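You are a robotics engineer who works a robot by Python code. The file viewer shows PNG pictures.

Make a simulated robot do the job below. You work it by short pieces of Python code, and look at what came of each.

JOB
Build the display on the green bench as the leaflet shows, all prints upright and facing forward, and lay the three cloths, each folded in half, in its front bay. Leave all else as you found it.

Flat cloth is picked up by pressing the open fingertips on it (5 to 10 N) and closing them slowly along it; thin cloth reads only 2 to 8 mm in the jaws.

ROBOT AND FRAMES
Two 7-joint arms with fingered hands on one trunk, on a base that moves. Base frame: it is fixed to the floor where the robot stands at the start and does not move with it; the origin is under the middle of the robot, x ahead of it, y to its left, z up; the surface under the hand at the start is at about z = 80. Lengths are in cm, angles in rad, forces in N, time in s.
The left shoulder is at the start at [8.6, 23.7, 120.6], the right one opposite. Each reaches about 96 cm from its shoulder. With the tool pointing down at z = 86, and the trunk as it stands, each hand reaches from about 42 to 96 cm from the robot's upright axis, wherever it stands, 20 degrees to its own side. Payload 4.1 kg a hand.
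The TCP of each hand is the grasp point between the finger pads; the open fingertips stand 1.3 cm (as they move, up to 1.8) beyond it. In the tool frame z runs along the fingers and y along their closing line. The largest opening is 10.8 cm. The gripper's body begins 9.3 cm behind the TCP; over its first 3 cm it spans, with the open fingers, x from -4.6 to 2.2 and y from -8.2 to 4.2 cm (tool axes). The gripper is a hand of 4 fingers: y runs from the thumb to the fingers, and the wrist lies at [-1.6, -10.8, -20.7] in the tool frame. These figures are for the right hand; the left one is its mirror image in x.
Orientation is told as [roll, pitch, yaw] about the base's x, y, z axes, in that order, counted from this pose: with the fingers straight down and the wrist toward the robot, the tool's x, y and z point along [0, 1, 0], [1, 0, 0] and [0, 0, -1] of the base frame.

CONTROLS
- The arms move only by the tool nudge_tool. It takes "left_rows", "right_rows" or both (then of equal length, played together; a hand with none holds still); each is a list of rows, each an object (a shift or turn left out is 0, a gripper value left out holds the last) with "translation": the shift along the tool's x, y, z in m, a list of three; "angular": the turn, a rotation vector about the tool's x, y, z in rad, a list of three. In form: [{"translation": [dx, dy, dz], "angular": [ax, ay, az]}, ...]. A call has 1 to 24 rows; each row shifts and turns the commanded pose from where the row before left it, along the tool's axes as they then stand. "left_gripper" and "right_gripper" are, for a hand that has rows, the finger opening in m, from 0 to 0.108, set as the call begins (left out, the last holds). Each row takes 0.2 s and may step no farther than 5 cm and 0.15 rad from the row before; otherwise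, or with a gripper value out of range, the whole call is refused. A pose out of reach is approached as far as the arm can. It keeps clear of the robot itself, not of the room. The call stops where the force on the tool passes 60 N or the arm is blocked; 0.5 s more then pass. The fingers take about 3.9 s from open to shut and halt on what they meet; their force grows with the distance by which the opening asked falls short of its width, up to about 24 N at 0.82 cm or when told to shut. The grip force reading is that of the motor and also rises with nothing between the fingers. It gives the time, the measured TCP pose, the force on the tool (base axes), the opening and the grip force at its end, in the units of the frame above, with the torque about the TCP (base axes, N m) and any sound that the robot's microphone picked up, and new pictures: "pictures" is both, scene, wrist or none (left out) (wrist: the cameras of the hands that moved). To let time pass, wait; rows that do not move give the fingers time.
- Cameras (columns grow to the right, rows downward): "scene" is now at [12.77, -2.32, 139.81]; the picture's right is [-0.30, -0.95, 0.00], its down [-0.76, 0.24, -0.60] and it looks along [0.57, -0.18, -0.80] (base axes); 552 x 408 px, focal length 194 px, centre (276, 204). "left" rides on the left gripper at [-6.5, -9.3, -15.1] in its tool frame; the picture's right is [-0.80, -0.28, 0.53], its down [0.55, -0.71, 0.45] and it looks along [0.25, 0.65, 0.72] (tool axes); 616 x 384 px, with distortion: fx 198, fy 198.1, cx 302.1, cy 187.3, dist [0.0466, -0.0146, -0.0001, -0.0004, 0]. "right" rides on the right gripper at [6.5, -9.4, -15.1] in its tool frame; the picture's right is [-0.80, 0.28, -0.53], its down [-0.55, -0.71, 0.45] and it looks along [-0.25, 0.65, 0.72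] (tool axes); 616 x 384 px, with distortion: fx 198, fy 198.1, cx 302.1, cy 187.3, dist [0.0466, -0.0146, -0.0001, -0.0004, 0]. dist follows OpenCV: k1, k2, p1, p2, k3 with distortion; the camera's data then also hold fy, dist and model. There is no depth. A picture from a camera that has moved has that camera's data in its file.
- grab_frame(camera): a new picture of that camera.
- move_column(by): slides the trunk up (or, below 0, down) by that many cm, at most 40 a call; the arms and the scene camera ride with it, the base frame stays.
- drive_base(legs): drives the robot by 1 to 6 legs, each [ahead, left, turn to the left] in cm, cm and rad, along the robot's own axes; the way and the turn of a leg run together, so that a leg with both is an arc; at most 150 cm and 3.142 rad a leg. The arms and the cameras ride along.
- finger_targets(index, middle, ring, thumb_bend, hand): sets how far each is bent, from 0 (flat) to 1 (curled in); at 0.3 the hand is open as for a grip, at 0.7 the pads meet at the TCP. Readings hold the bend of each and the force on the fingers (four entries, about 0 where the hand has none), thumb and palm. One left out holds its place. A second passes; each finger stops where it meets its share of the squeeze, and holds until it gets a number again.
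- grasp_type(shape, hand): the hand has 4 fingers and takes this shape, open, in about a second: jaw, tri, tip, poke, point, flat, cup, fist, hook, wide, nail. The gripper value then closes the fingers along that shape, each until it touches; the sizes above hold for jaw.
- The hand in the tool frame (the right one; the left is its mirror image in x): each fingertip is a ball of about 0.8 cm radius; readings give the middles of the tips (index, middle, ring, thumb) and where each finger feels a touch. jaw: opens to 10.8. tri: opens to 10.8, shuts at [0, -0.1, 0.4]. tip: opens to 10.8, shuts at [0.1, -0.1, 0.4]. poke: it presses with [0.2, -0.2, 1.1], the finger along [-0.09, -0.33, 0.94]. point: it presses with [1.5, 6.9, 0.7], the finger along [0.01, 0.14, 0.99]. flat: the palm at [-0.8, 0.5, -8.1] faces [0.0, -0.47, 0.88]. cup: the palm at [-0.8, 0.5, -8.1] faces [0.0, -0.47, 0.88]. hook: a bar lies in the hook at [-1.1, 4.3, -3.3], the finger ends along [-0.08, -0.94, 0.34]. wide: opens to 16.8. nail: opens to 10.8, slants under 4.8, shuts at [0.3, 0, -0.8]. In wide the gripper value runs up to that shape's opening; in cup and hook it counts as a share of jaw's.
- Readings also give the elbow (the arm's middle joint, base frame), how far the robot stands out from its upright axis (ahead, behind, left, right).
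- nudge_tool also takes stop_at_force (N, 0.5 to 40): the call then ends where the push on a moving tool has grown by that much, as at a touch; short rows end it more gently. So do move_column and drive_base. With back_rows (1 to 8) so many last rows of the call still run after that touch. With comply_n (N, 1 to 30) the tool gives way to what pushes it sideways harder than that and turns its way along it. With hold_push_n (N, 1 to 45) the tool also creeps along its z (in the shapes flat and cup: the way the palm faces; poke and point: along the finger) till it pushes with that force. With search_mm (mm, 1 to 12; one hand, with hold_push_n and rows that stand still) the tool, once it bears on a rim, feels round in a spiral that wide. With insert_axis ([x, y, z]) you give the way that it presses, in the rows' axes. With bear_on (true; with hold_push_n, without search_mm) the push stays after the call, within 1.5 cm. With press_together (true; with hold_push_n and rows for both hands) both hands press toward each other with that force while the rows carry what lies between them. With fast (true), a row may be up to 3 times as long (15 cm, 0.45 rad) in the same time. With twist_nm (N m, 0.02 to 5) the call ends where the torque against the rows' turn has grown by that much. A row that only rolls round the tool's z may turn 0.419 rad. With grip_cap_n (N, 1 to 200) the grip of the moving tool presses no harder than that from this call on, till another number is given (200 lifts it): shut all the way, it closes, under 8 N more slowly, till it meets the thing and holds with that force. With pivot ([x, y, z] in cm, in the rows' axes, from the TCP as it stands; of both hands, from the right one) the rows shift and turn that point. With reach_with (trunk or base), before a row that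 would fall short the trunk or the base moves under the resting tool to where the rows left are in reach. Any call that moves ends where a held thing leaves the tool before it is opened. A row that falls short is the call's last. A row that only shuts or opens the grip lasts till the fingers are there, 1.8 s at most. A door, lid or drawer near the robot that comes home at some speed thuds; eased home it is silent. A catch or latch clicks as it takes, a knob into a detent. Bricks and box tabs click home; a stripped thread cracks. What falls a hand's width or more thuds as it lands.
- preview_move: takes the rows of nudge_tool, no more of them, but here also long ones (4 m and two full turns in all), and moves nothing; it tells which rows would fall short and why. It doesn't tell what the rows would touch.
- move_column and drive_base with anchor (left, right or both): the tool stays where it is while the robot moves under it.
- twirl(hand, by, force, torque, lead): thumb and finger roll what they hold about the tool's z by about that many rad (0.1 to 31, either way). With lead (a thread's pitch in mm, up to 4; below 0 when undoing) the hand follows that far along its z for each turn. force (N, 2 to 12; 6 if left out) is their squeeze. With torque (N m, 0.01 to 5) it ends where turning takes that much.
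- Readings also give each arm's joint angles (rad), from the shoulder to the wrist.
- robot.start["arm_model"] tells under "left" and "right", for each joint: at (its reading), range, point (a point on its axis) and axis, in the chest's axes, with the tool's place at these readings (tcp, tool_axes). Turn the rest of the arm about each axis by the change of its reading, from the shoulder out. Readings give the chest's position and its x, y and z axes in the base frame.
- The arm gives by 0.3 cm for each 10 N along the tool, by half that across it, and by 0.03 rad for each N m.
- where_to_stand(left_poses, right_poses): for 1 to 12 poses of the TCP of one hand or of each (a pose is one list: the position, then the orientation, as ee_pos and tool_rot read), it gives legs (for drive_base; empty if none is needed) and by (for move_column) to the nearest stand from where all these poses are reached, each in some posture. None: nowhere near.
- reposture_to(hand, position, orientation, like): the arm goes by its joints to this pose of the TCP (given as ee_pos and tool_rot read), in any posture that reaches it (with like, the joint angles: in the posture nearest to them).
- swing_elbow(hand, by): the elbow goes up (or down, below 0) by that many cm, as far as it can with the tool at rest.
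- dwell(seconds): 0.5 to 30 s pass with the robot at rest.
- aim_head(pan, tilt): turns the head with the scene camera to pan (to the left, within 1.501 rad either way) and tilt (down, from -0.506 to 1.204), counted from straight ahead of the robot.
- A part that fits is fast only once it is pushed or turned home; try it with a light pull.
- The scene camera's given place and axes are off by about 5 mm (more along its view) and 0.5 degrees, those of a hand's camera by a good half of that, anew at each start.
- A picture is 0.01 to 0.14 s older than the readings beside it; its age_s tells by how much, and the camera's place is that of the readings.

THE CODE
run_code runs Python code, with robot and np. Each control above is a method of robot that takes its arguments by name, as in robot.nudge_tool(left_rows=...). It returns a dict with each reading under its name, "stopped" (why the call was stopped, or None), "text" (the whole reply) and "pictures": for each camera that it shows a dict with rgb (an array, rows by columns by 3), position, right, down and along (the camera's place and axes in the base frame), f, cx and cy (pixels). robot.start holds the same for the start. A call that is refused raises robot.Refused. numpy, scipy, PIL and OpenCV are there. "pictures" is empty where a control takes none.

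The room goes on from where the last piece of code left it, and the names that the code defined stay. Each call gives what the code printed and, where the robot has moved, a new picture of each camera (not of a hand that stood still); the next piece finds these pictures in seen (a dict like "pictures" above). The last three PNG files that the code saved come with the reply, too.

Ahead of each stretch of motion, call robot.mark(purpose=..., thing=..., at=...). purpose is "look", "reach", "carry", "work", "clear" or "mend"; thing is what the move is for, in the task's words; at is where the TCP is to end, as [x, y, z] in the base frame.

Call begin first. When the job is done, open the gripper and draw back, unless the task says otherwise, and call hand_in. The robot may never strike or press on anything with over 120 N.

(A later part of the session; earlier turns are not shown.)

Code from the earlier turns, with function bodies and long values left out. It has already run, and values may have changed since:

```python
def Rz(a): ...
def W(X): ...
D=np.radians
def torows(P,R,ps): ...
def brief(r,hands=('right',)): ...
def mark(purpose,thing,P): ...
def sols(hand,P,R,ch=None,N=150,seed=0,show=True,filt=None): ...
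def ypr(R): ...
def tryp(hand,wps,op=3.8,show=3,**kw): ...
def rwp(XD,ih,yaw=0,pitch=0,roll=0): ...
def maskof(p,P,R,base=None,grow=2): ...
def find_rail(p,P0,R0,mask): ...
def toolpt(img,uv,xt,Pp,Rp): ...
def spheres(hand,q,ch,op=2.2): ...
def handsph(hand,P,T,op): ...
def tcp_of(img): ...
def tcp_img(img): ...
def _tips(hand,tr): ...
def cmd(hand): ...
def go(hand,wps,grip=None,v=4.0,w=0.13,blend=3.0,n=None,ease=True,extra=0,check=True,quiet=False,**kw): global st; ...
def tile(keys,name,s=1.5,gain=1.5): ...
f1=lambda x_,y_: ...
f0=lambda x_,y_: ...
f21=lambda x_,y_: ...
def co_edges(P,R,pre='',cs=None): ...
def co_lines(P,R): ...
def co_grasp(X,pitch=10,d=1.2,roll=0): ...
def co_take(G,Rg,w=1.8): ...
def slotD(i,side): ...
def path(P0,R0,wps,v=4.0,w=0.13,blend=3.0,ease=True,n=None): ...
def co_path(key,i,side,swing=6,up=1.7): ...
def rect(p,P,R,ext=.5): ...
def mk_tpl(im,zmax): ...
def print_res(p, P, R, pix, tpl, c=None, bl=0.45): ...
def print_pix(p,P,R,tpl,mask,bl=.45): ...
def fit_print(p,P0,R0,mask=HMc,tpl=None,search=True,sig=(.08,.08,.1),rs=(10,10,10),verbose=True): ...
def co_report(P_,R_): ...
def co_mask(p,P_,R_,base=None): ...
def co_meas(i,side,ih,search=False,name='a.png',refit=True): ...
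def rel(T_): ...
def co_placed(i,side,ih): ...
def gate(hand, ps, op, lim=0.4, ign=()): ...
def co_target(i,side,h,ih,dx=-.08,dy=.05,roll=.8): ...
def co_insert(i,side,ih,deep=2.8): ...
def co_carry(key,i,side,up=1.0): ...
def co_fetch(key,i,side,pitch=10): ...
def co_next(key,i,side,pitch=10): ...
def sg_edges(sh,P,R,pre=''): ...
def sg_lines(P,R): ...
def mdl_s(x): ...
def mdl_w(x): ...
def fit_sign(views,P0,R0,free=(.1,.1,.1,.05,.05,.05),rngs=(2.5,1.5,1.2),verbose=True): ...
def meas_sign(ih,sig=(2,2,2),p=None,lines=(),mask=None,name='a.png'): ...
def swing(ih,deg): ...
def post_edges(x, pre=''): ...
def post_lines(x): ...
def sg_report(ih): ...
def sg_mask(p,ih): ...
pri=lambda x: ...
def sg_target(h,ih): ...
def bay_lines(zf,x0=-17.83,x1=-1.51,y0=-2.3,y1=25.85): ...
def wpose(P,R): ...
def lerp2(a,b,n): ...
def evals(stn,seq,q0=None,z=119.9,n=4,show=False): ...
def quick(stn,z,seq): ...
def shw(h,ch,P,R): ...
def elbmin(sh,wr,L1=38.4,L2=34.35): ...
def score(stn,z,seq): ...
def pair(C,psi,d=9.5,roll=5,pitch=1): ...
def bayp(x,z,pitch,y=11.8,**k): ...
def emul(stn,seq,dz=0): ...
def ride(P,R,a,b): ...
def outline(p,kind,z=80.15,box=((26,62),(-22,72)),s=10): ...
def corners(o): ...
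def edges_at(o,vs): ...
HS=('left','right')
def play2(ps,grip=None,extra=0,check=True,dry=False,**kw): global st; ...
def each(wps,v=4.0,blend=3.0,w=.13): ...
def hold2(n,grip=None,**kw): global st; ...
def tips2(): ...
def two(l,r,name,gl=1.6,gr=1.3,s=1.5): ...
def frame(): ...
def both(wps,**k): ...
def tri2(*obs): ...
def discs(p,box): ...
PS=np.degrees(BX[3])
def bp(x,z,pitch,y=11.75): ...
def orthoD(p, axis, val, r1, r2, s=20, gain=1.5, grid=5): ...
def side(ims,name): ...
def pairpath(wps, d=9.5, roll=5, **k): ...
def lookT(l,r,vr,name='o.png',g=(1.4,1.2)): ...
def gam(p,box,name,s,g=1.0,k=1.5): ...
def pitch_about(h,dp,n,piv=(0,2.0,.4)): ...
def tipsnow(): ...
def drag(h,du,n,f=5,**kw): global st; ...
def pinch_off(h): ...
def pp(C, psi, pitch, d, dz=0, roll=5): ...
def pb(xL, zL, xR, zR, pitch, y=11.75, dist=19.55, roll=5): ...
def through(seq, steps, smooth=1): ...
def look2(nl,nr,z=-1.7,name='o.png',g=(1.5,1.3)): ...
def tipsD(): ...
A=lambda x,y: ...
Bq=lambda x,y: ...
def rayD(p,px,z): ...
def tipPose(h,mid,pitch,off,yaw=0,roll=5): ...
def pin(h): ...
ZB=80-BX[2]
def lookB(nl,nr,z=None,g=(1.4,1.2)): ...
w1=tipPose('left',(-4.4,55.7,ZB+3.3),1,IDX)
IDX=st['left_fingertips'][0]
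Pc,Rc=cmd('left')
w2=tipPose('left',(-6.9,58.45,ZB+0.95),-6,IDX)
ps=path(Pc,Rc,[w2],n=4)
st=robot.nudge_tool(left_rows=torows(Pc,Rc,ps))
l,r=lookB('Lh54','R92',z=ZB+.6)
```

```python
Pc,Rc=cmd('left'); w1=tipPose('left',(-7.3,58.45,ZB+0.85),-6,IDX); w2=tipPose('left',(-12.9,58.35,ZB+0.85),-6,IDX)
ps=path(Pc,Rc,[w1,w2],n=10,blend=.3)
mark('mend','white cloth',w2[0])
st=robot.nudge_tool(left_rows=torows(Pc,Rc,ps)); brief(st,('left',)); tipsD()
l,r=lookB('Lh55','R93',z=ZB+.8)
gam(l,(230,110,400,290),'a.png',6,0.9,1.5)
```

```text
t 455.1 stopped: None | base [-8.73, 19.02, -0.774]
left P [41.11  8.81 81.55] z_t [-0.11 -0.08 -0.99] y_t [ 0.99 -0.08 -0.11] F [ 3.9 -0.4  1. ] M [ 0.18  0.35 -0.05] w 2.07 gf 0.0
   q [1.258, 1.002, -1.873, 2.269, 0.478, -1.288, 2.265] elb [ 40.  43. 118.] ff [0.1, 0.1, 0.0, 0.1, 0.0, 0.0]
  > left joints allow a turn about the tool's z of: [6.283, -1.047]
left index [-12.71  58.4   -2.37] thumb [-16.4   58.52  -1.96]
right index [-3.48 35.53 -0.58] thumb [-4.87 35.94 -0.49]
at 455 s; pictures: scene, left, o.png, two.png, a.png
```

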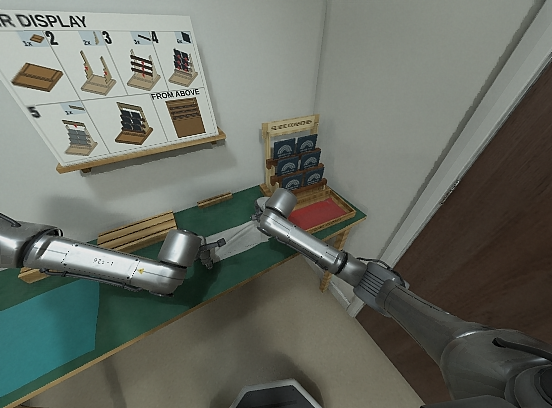

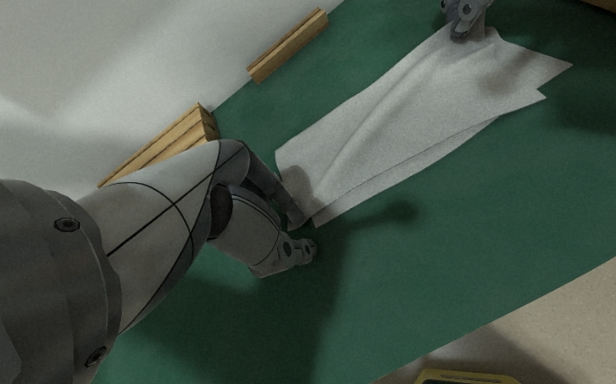

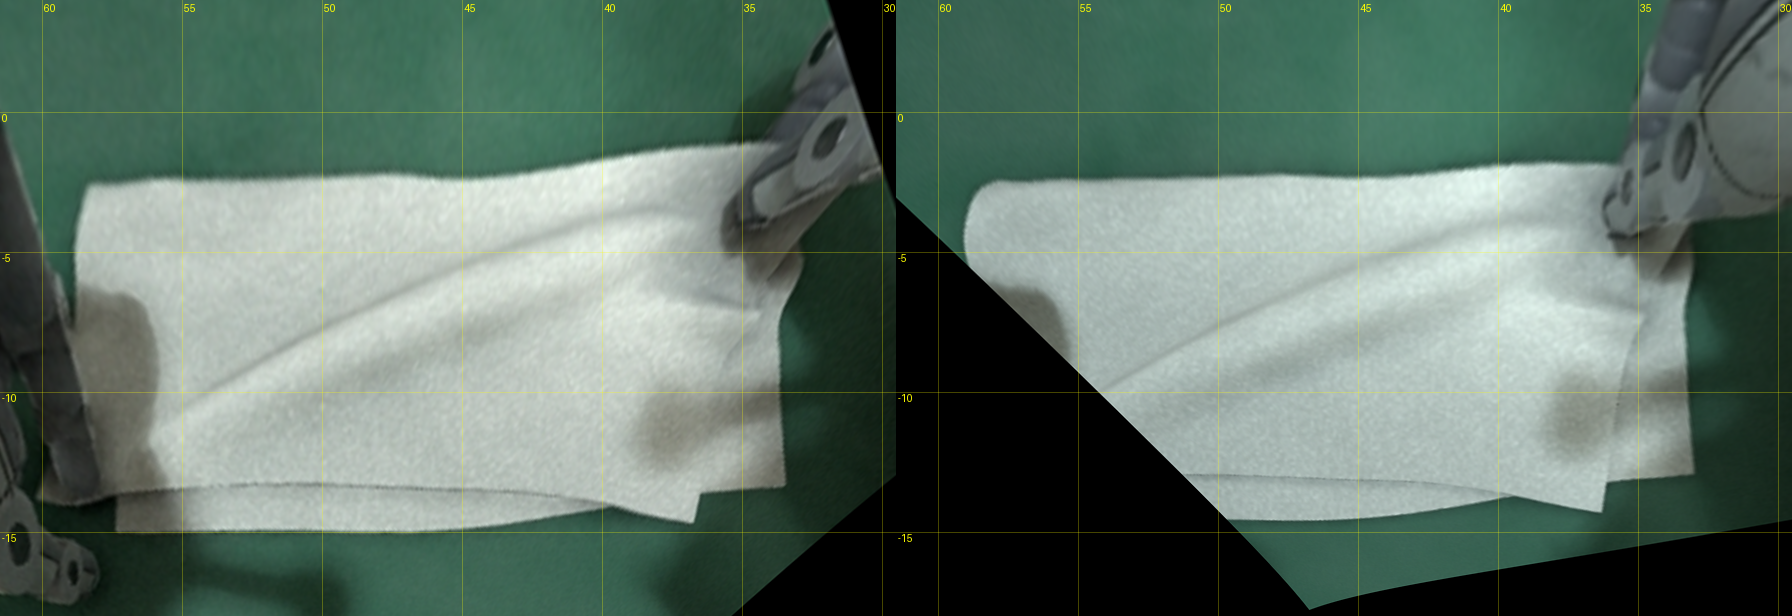

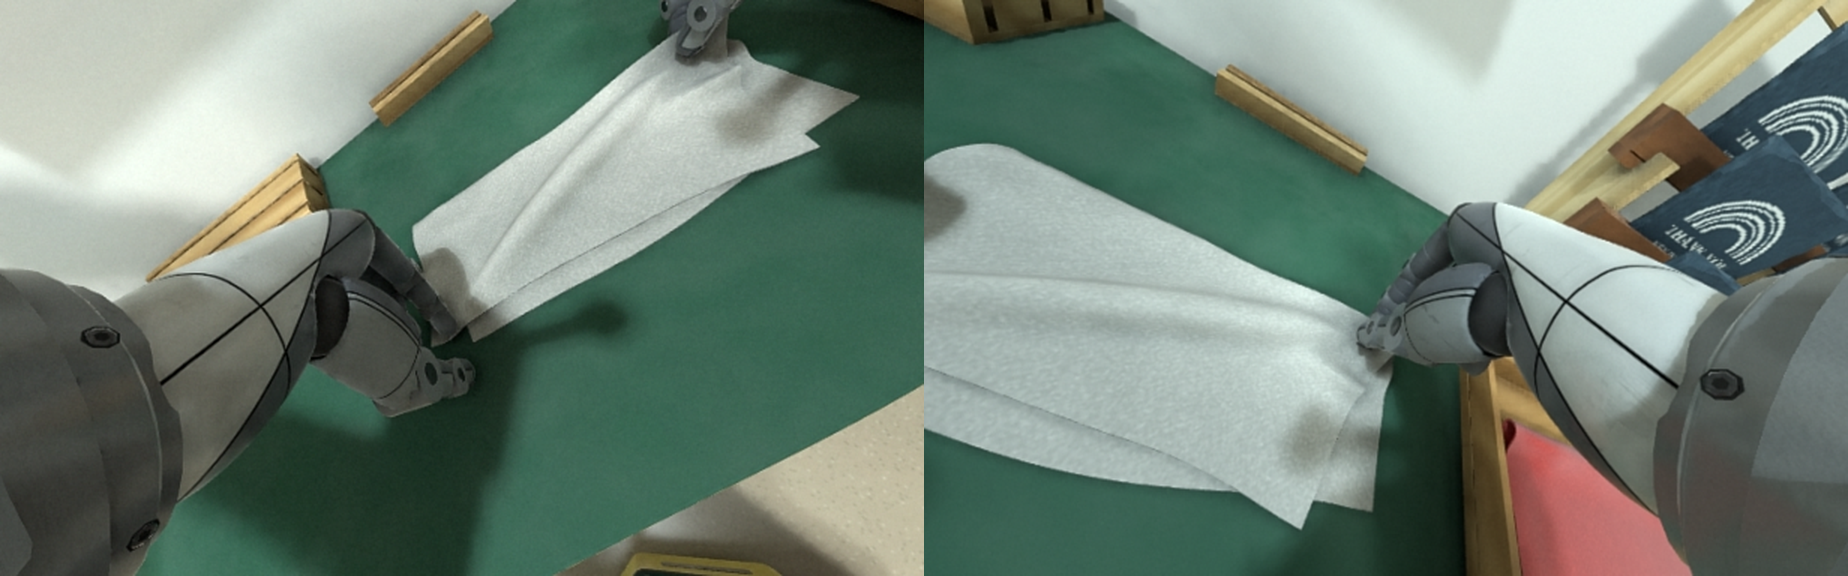

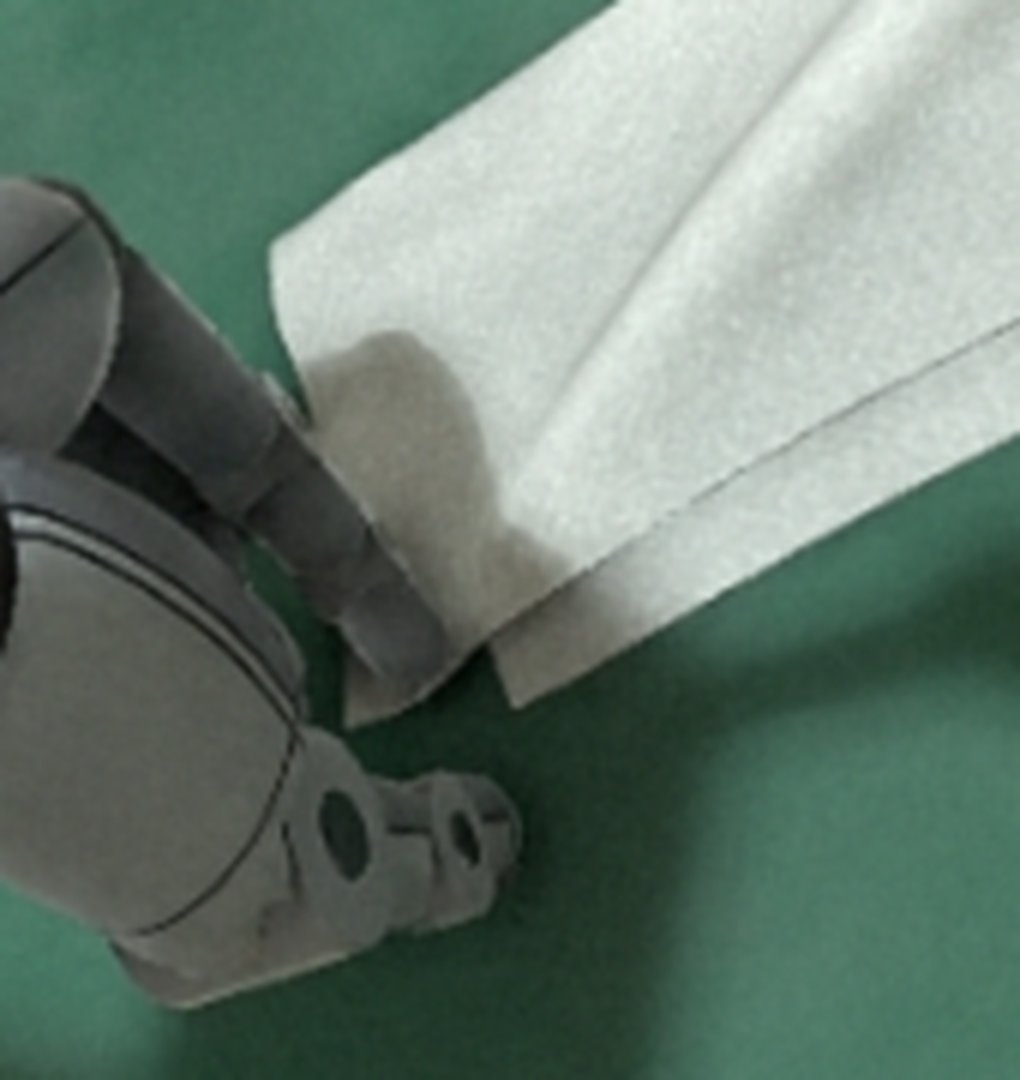

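```python
Pc,Rc=cmd('left'); w2=tipPose('left',(-14.6,58.05,ZB+0.85),-6,IDX)
w3=tipPose('left',(-14.5,58.0,ZB+2.6),-5,IDX)
MID=(0.0,-0.1,0.36)
w4=tipPose('left',(-3.8,55.6,ZB+3.0),-1,MID)
ps=path(Pc,Rc,[w2],n=3)+path(*w2,[w3,w4],n=8,blend=1.0)
mark('mend','white cloth',w4[0])
st=robot.nudge_tool(left_rows=torows(Pc,Rc,ps)); brief(st,('left',)); tipsD()
l,r=lookB('Lh56','R94',z=ZB+.8)
gam(r,(0,40,160,200),'b.png',6,0.9,1.4)
```

```text
t 457.9 stopped: None | base [-8.73, 19.02, -0.774]
left P [51.69  5.14 83.38] z_t [-0.03 -0.09 -1.  ] y_t [ 1.   -0.08 -0.02] F [-0.5  0.2  1.2] M [-0.04 -0.03 -0.18] w 2.0 gf 0.2
   q [1.347, 0.955, -1.847, 2.004, 0.565, -1.138, 2.135] elb [ 41.  40. 120.] ff [0.0, 0.1, 0.0, 0.0, 0.0, 0.1]
  > left joints allow a turn about the tool's z of: [6.283, -1.396]
left index [-2.02 55.48 -0.4 ] thumb [-5.55 55.68 -0.29]
right index [-3.48 35.48 -0.57] thumb [-4.87 35.89 -0.48]
at 458 s; pictures: scene, left, o.png, two.png, b.png
```

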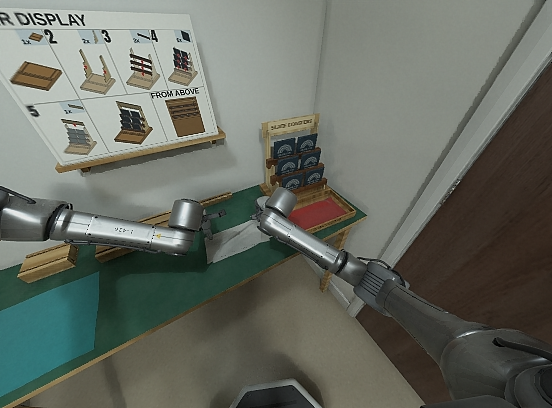

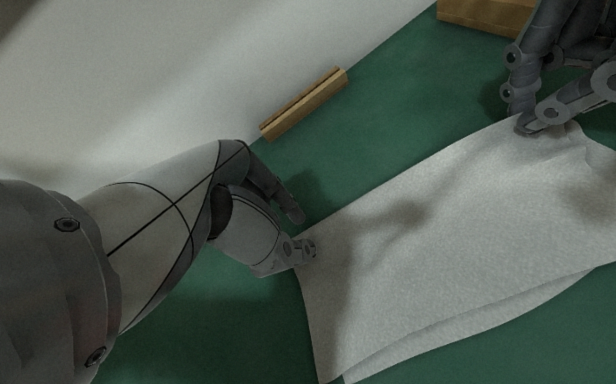

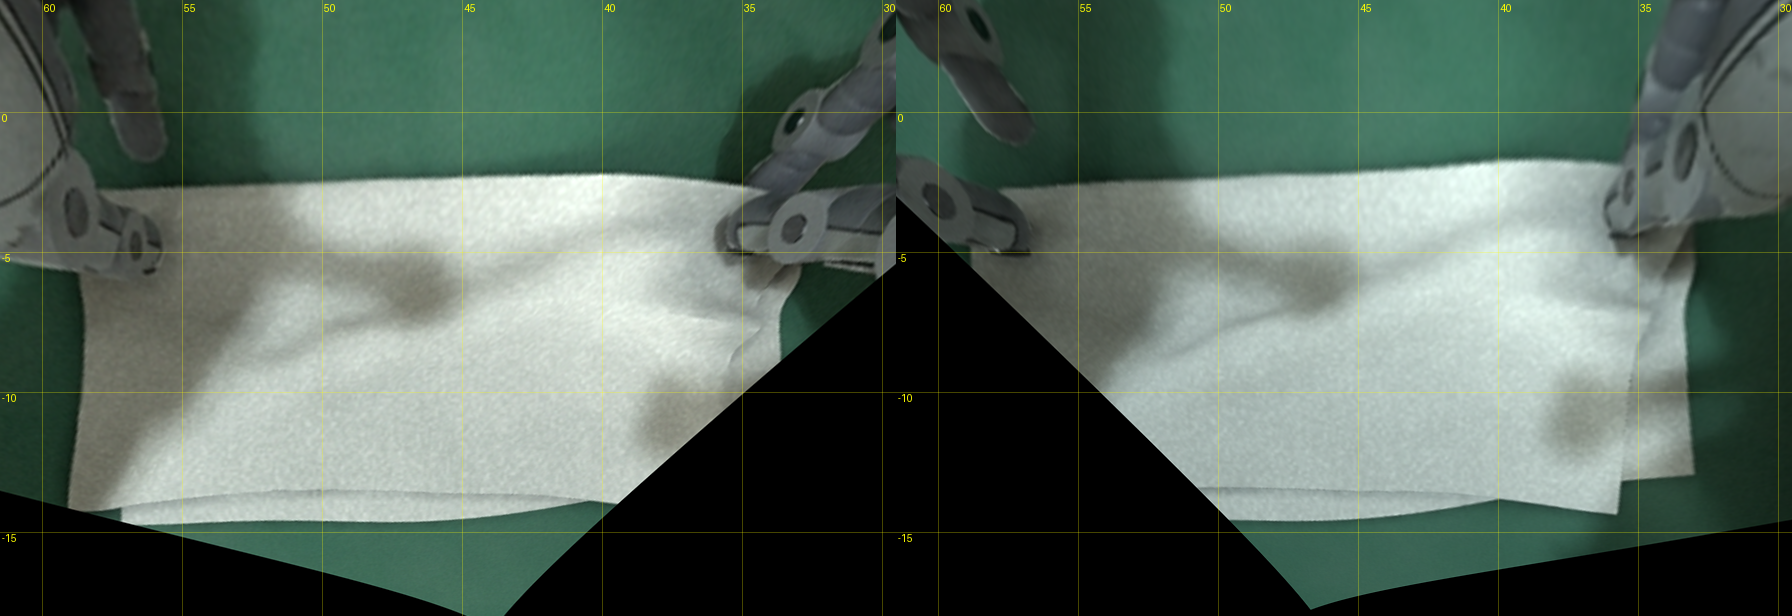

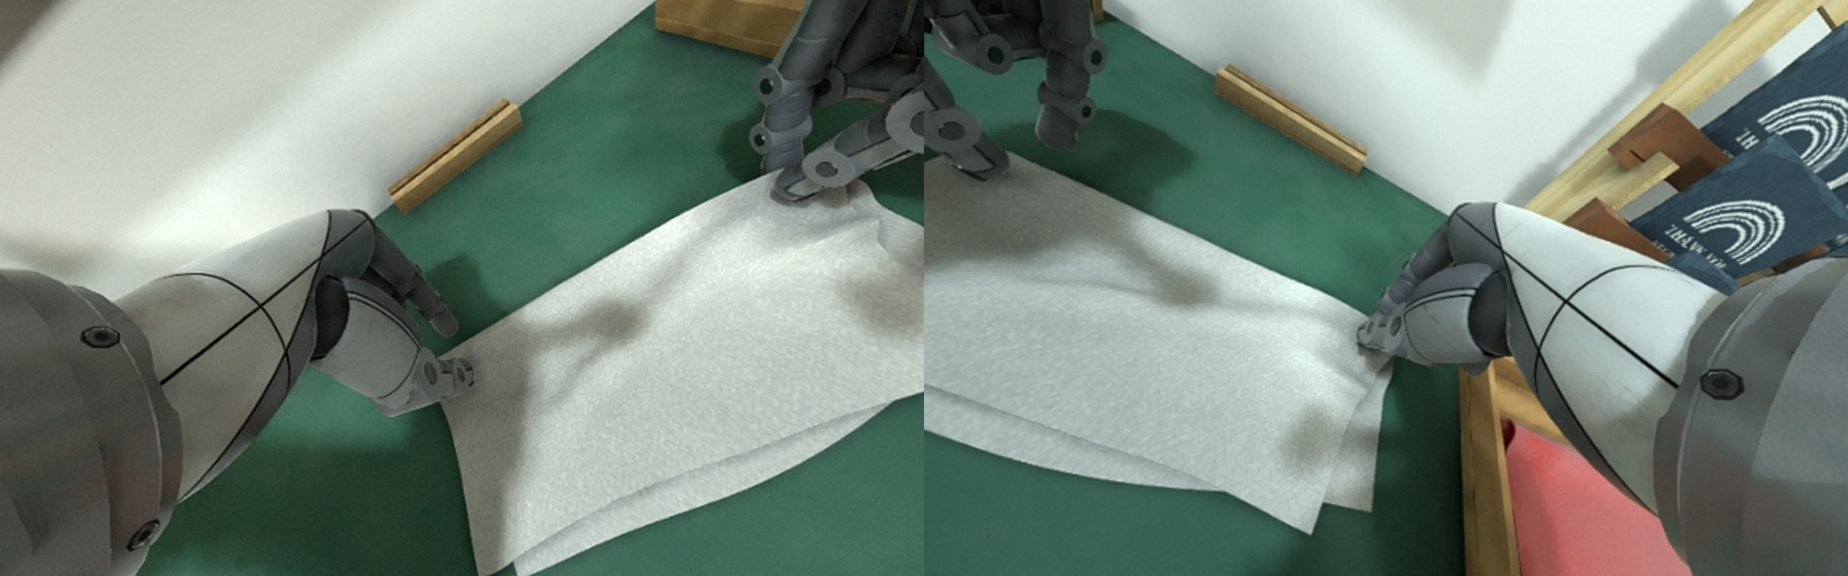

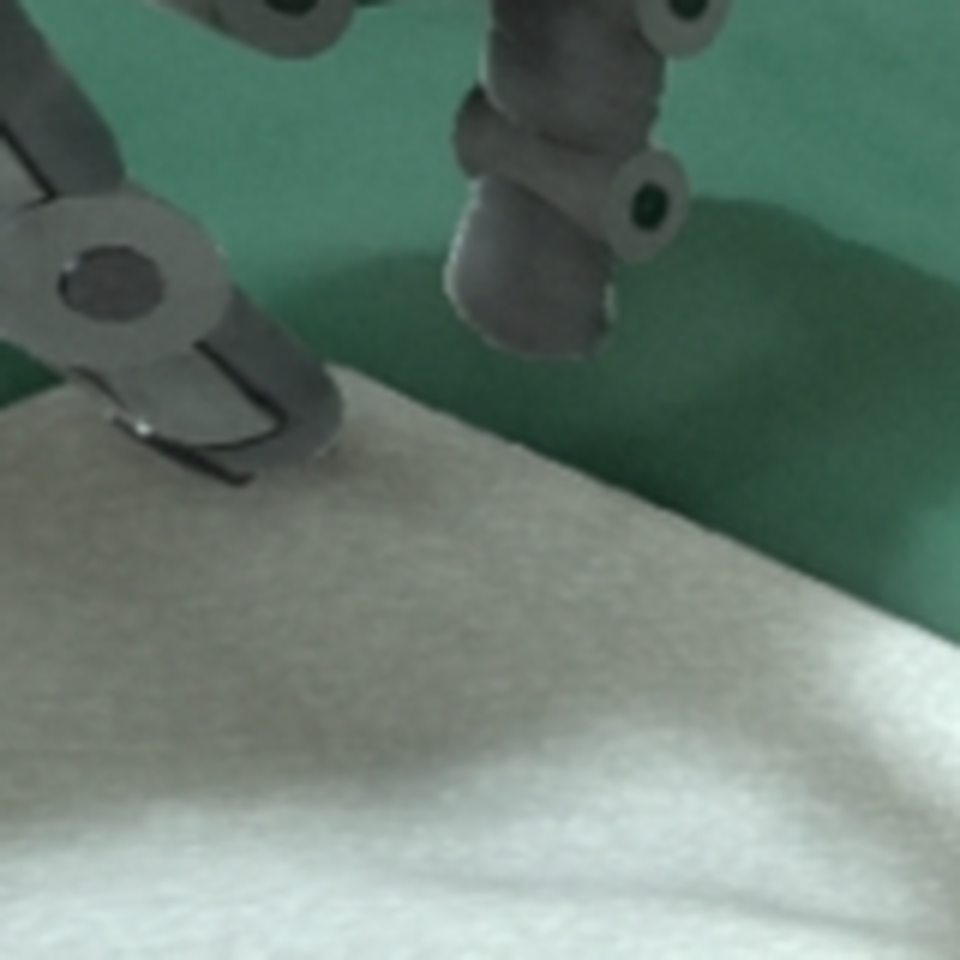

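```python
TH=st['left_fingertips'][3]; Pc,Rc=cmd('left')
w1=tipPose('left',(-4.1,55.55,ZB+1.9),-4,TH); w2=tipPose('left',(-4.15,55.55,ZB+1.42),-4.5,TH); w3=tipPose('left',(-6.0,55.55,ZB+1.42),-4.5,TH)
ps=path(Pc,Rc,[w1,w2,w3],n=8,blend=.4)
st=robot.nudge_tool(left_rows=torows(Pc,Rc,ps)); brief(st,('left',)); tipsD()
l,r=lookB('Lh57','R95',z=ZB+.8)
gam(r,(0,60,160,220),'b.png',6,0.9,1.4)
```

```text
t 459.9 stopped: None | base [-8.73, 19.02, -0.774]
left P [51.22  5.01 81.65] z_t [-0.08 -0.08 -0.99] y_t [ 0.99 -0.08 -0.08] F [0.3 0.4 0.9] M [ 0.15  0.19 -0.03] w 2.0 gf 0.1
   q [1.326, 0.935, -1.836, 1.969, 0.616, -1.108, 2.103] elb [ 41.  40. 119.] ff [0.0, 0.0, 0.0, 0.0, 0.0, 0.0]
  > left joints allow a turn about the tool's z of: [6.283, -1.571]
left index [-2.51 55.32 -2.22] thumb [-6.03 55.52 -1.92]
right index [-3.48 35.48 -0.59] thumb [-4.87 35.89 -0.5 ]
at 460 s; pictures: scene, left, o.png, two.png, b.png
```

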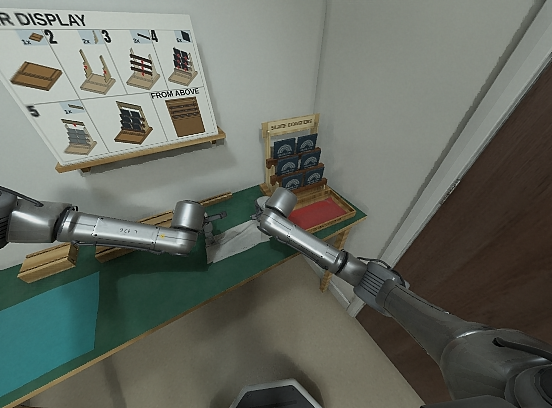

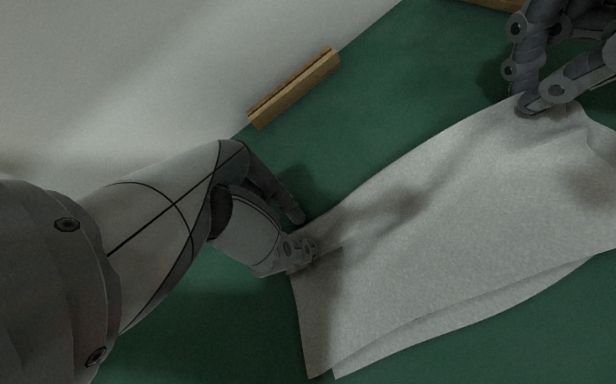

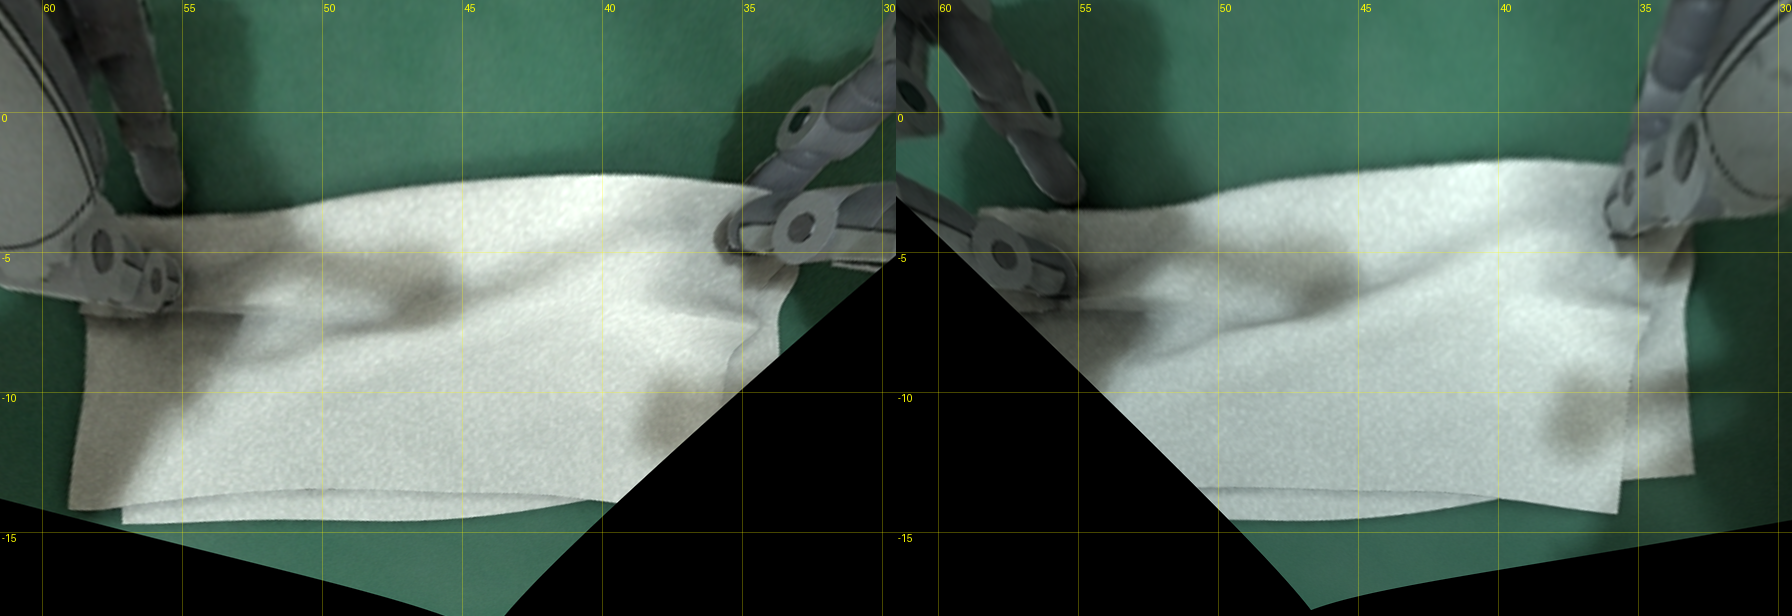

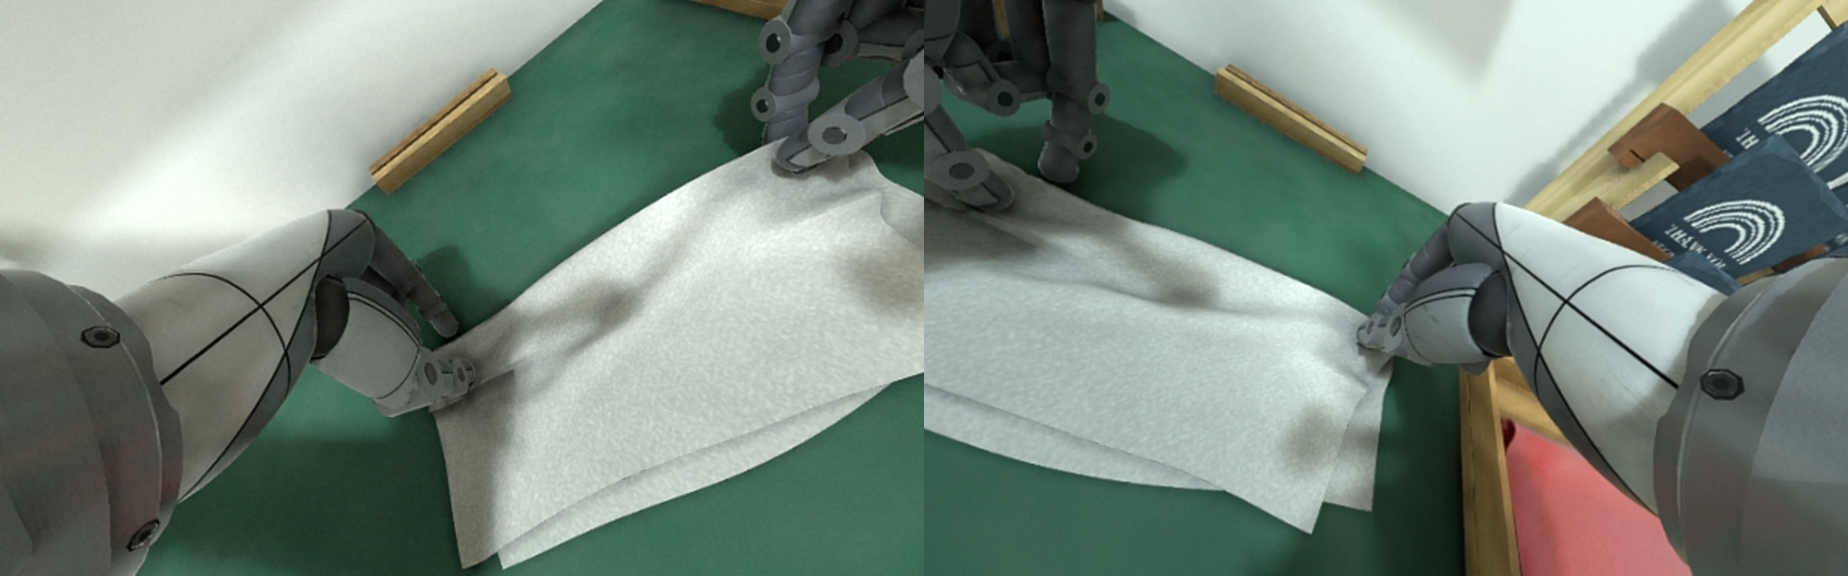

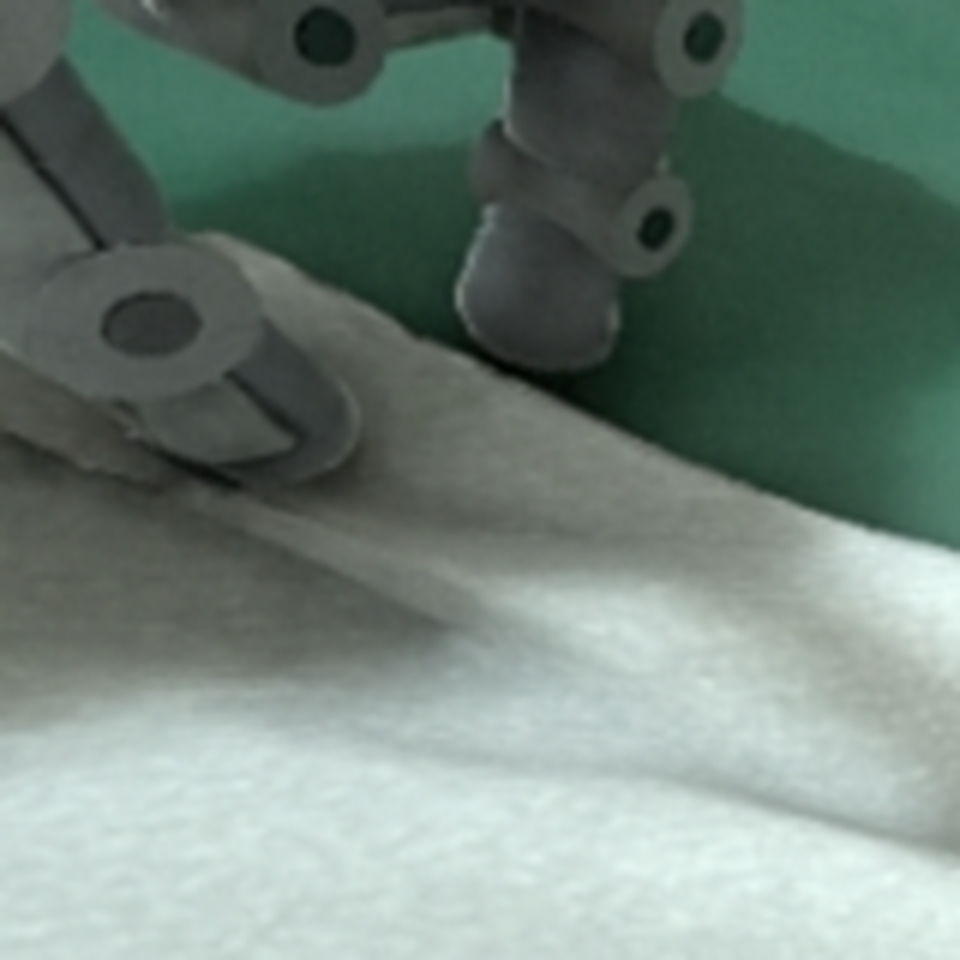

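```python
Pc,Rc=cmd('left'); P3=Pc+Rz(D(PS))@[-.6,0,-.05]
ps=path(Pc,Rc,[(P3,Rc)],n=3)
st=robot.nudge_tool(left_rows=torows(Pc,Rc,ps)+[{'translation':[0,0,0]}]*4,left_gripper=0.0); brief(st,('left',)); tipsD()
T_=np.array(st['left_fingertips']); print(np.linalg.norm(T_[0]-T_[3]))
l,r=lookB('Lh58','R96',z=ZB+.8)
gam(r,(0,60,160,220),'b.png',6,0.9,1.4)
```

```text
t 461.9 stopped: None | base [-8.73, 19.02, -0.774]
left P [50.63  5.03 81.59] z_t [-0.08 -0.08 -0.99] y_t [ 0.99 -0.08 -0.08] F [-0.1  0.4  1.7] M [ 0.28  0.02 -0.04] w 0.0 gf 15.0
   q [1.323, 0.935, -1.834, 1.984, 0.607, -1.121, 2.112] elb [ 41.  40. 119.] ff [0.0, 0.0, 0.1, 0.1, 0.1, 0.0]
  > left_mean force: [0.96, 0.27, 2.31]
  > right_mean force: [0.05, 0.56, 0.16]
  > left joints allow a turn about the tool's z of: [6.283, -1.571]
left index [-4.4  55.09 -2.14] thumb [-5.16 55.29 -2.09]
right index [-3.49 35.46 -0.61] thumb [-4.87 35.87 -0.52]
0.7834538914320357
at 465 s; pictures: scene, left, o.png, two.png, b.png
```

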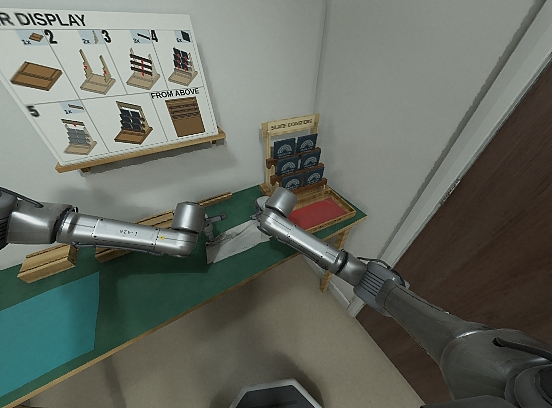

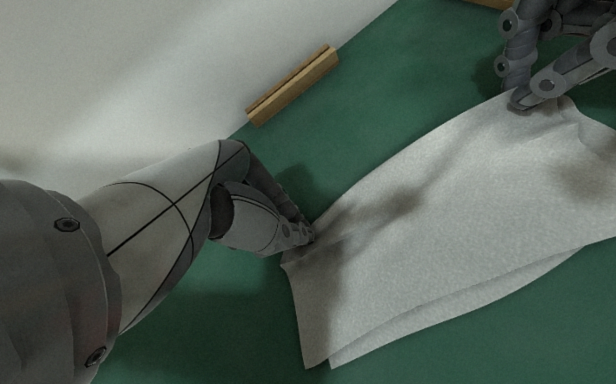

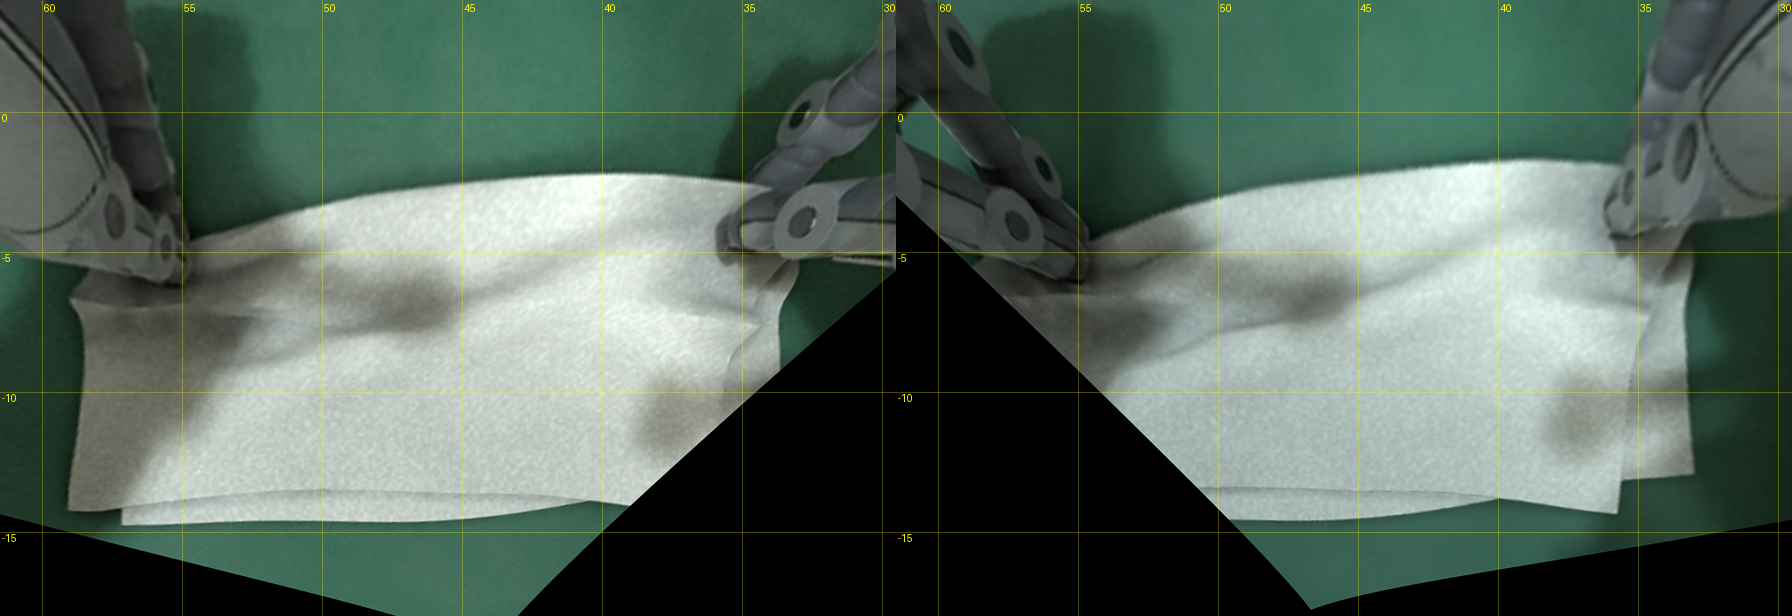

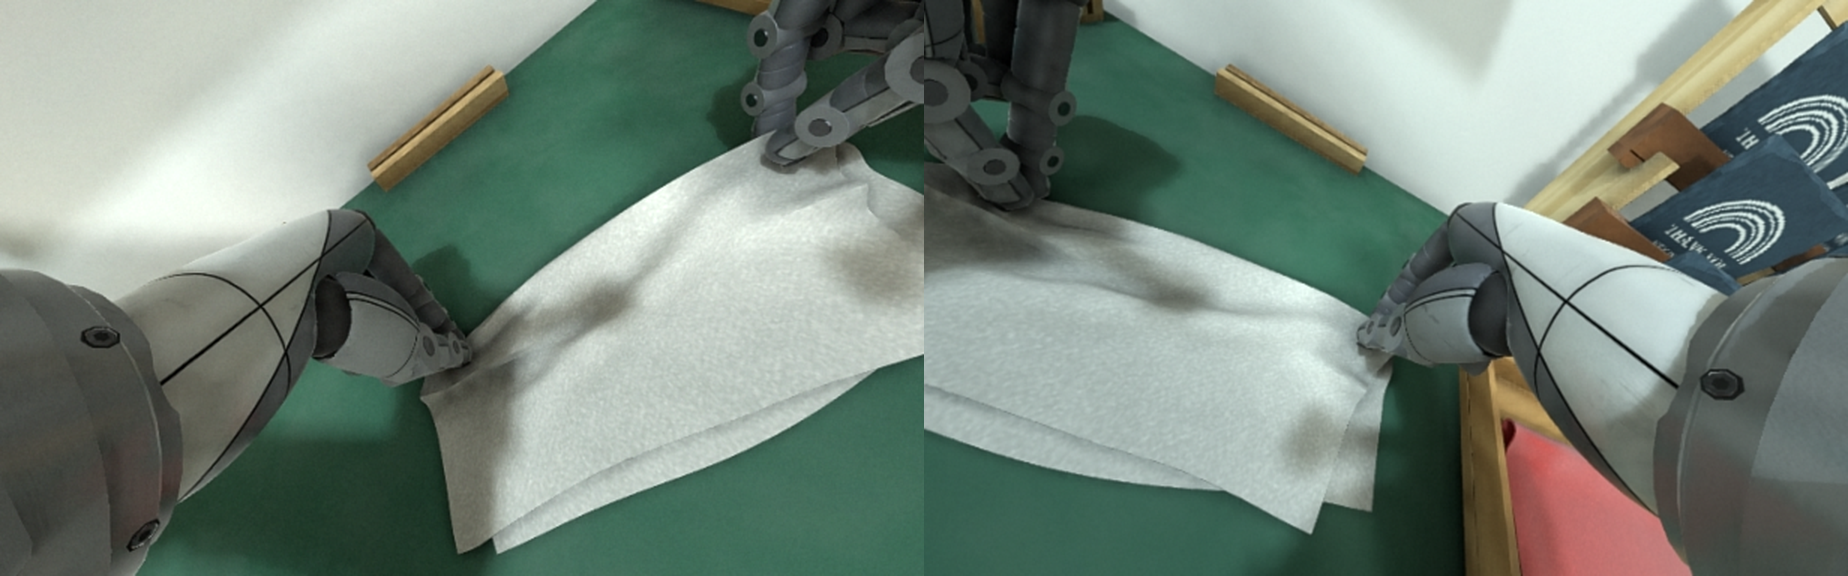

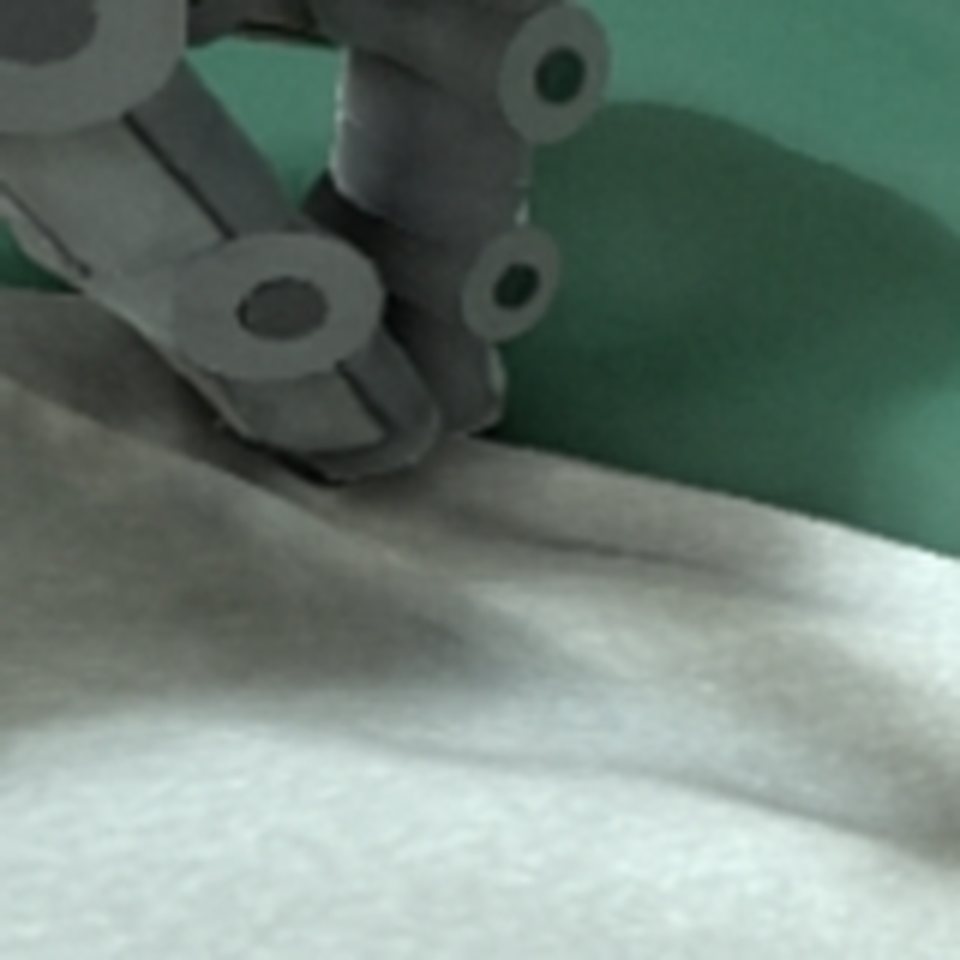

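```python
st=robot.nudge_tool(left_rows=[{'translation':[0,0,0]}]*5,left_gripper=0.033); brief(st,('left',)); tipsD()
l,r=lookB('Lh59','R97',z=ZB+.8)
gam(r,(0,60,160,220),'b.png',6,0.9,1.4)
```

```text
t 468.9 stopped: None | base [-8.73, 19.02, -0.774]
left P [50.65  5.05 81.61] z_t [-0.08 -0.08 -0.99] y_t [ 0.99 -0.08 -0.08] F [-0.7  0.6  1.8] M [ 0.17 -0.09  0.01] w 3.11 gf 0.2
   q [1.323, 0.935, -1.834, 1.984, 0.607, -1.121, 2.112] elb [ 41.  40. 119.] ff [0.0, 0.0, 0.0, 0.0, 0.1, 0.0]
  > left_mean force: [-0.2, 0.65, 1.79]
  > right_mean force: [0.08, 0.68, 0.14]
  > left joints allow a turn about the tool's z of: [6.283, -1.571]
left index [-2.34 55.33 -2.4 ] thumb [-7.27 55.61 -1.9 ]
right index [-3.48 35.48 -0.59] thumb [-4.87 35.89 -0.5 ]
at 469 s; pictures: scene, left, o.png, two.png, b.png
```

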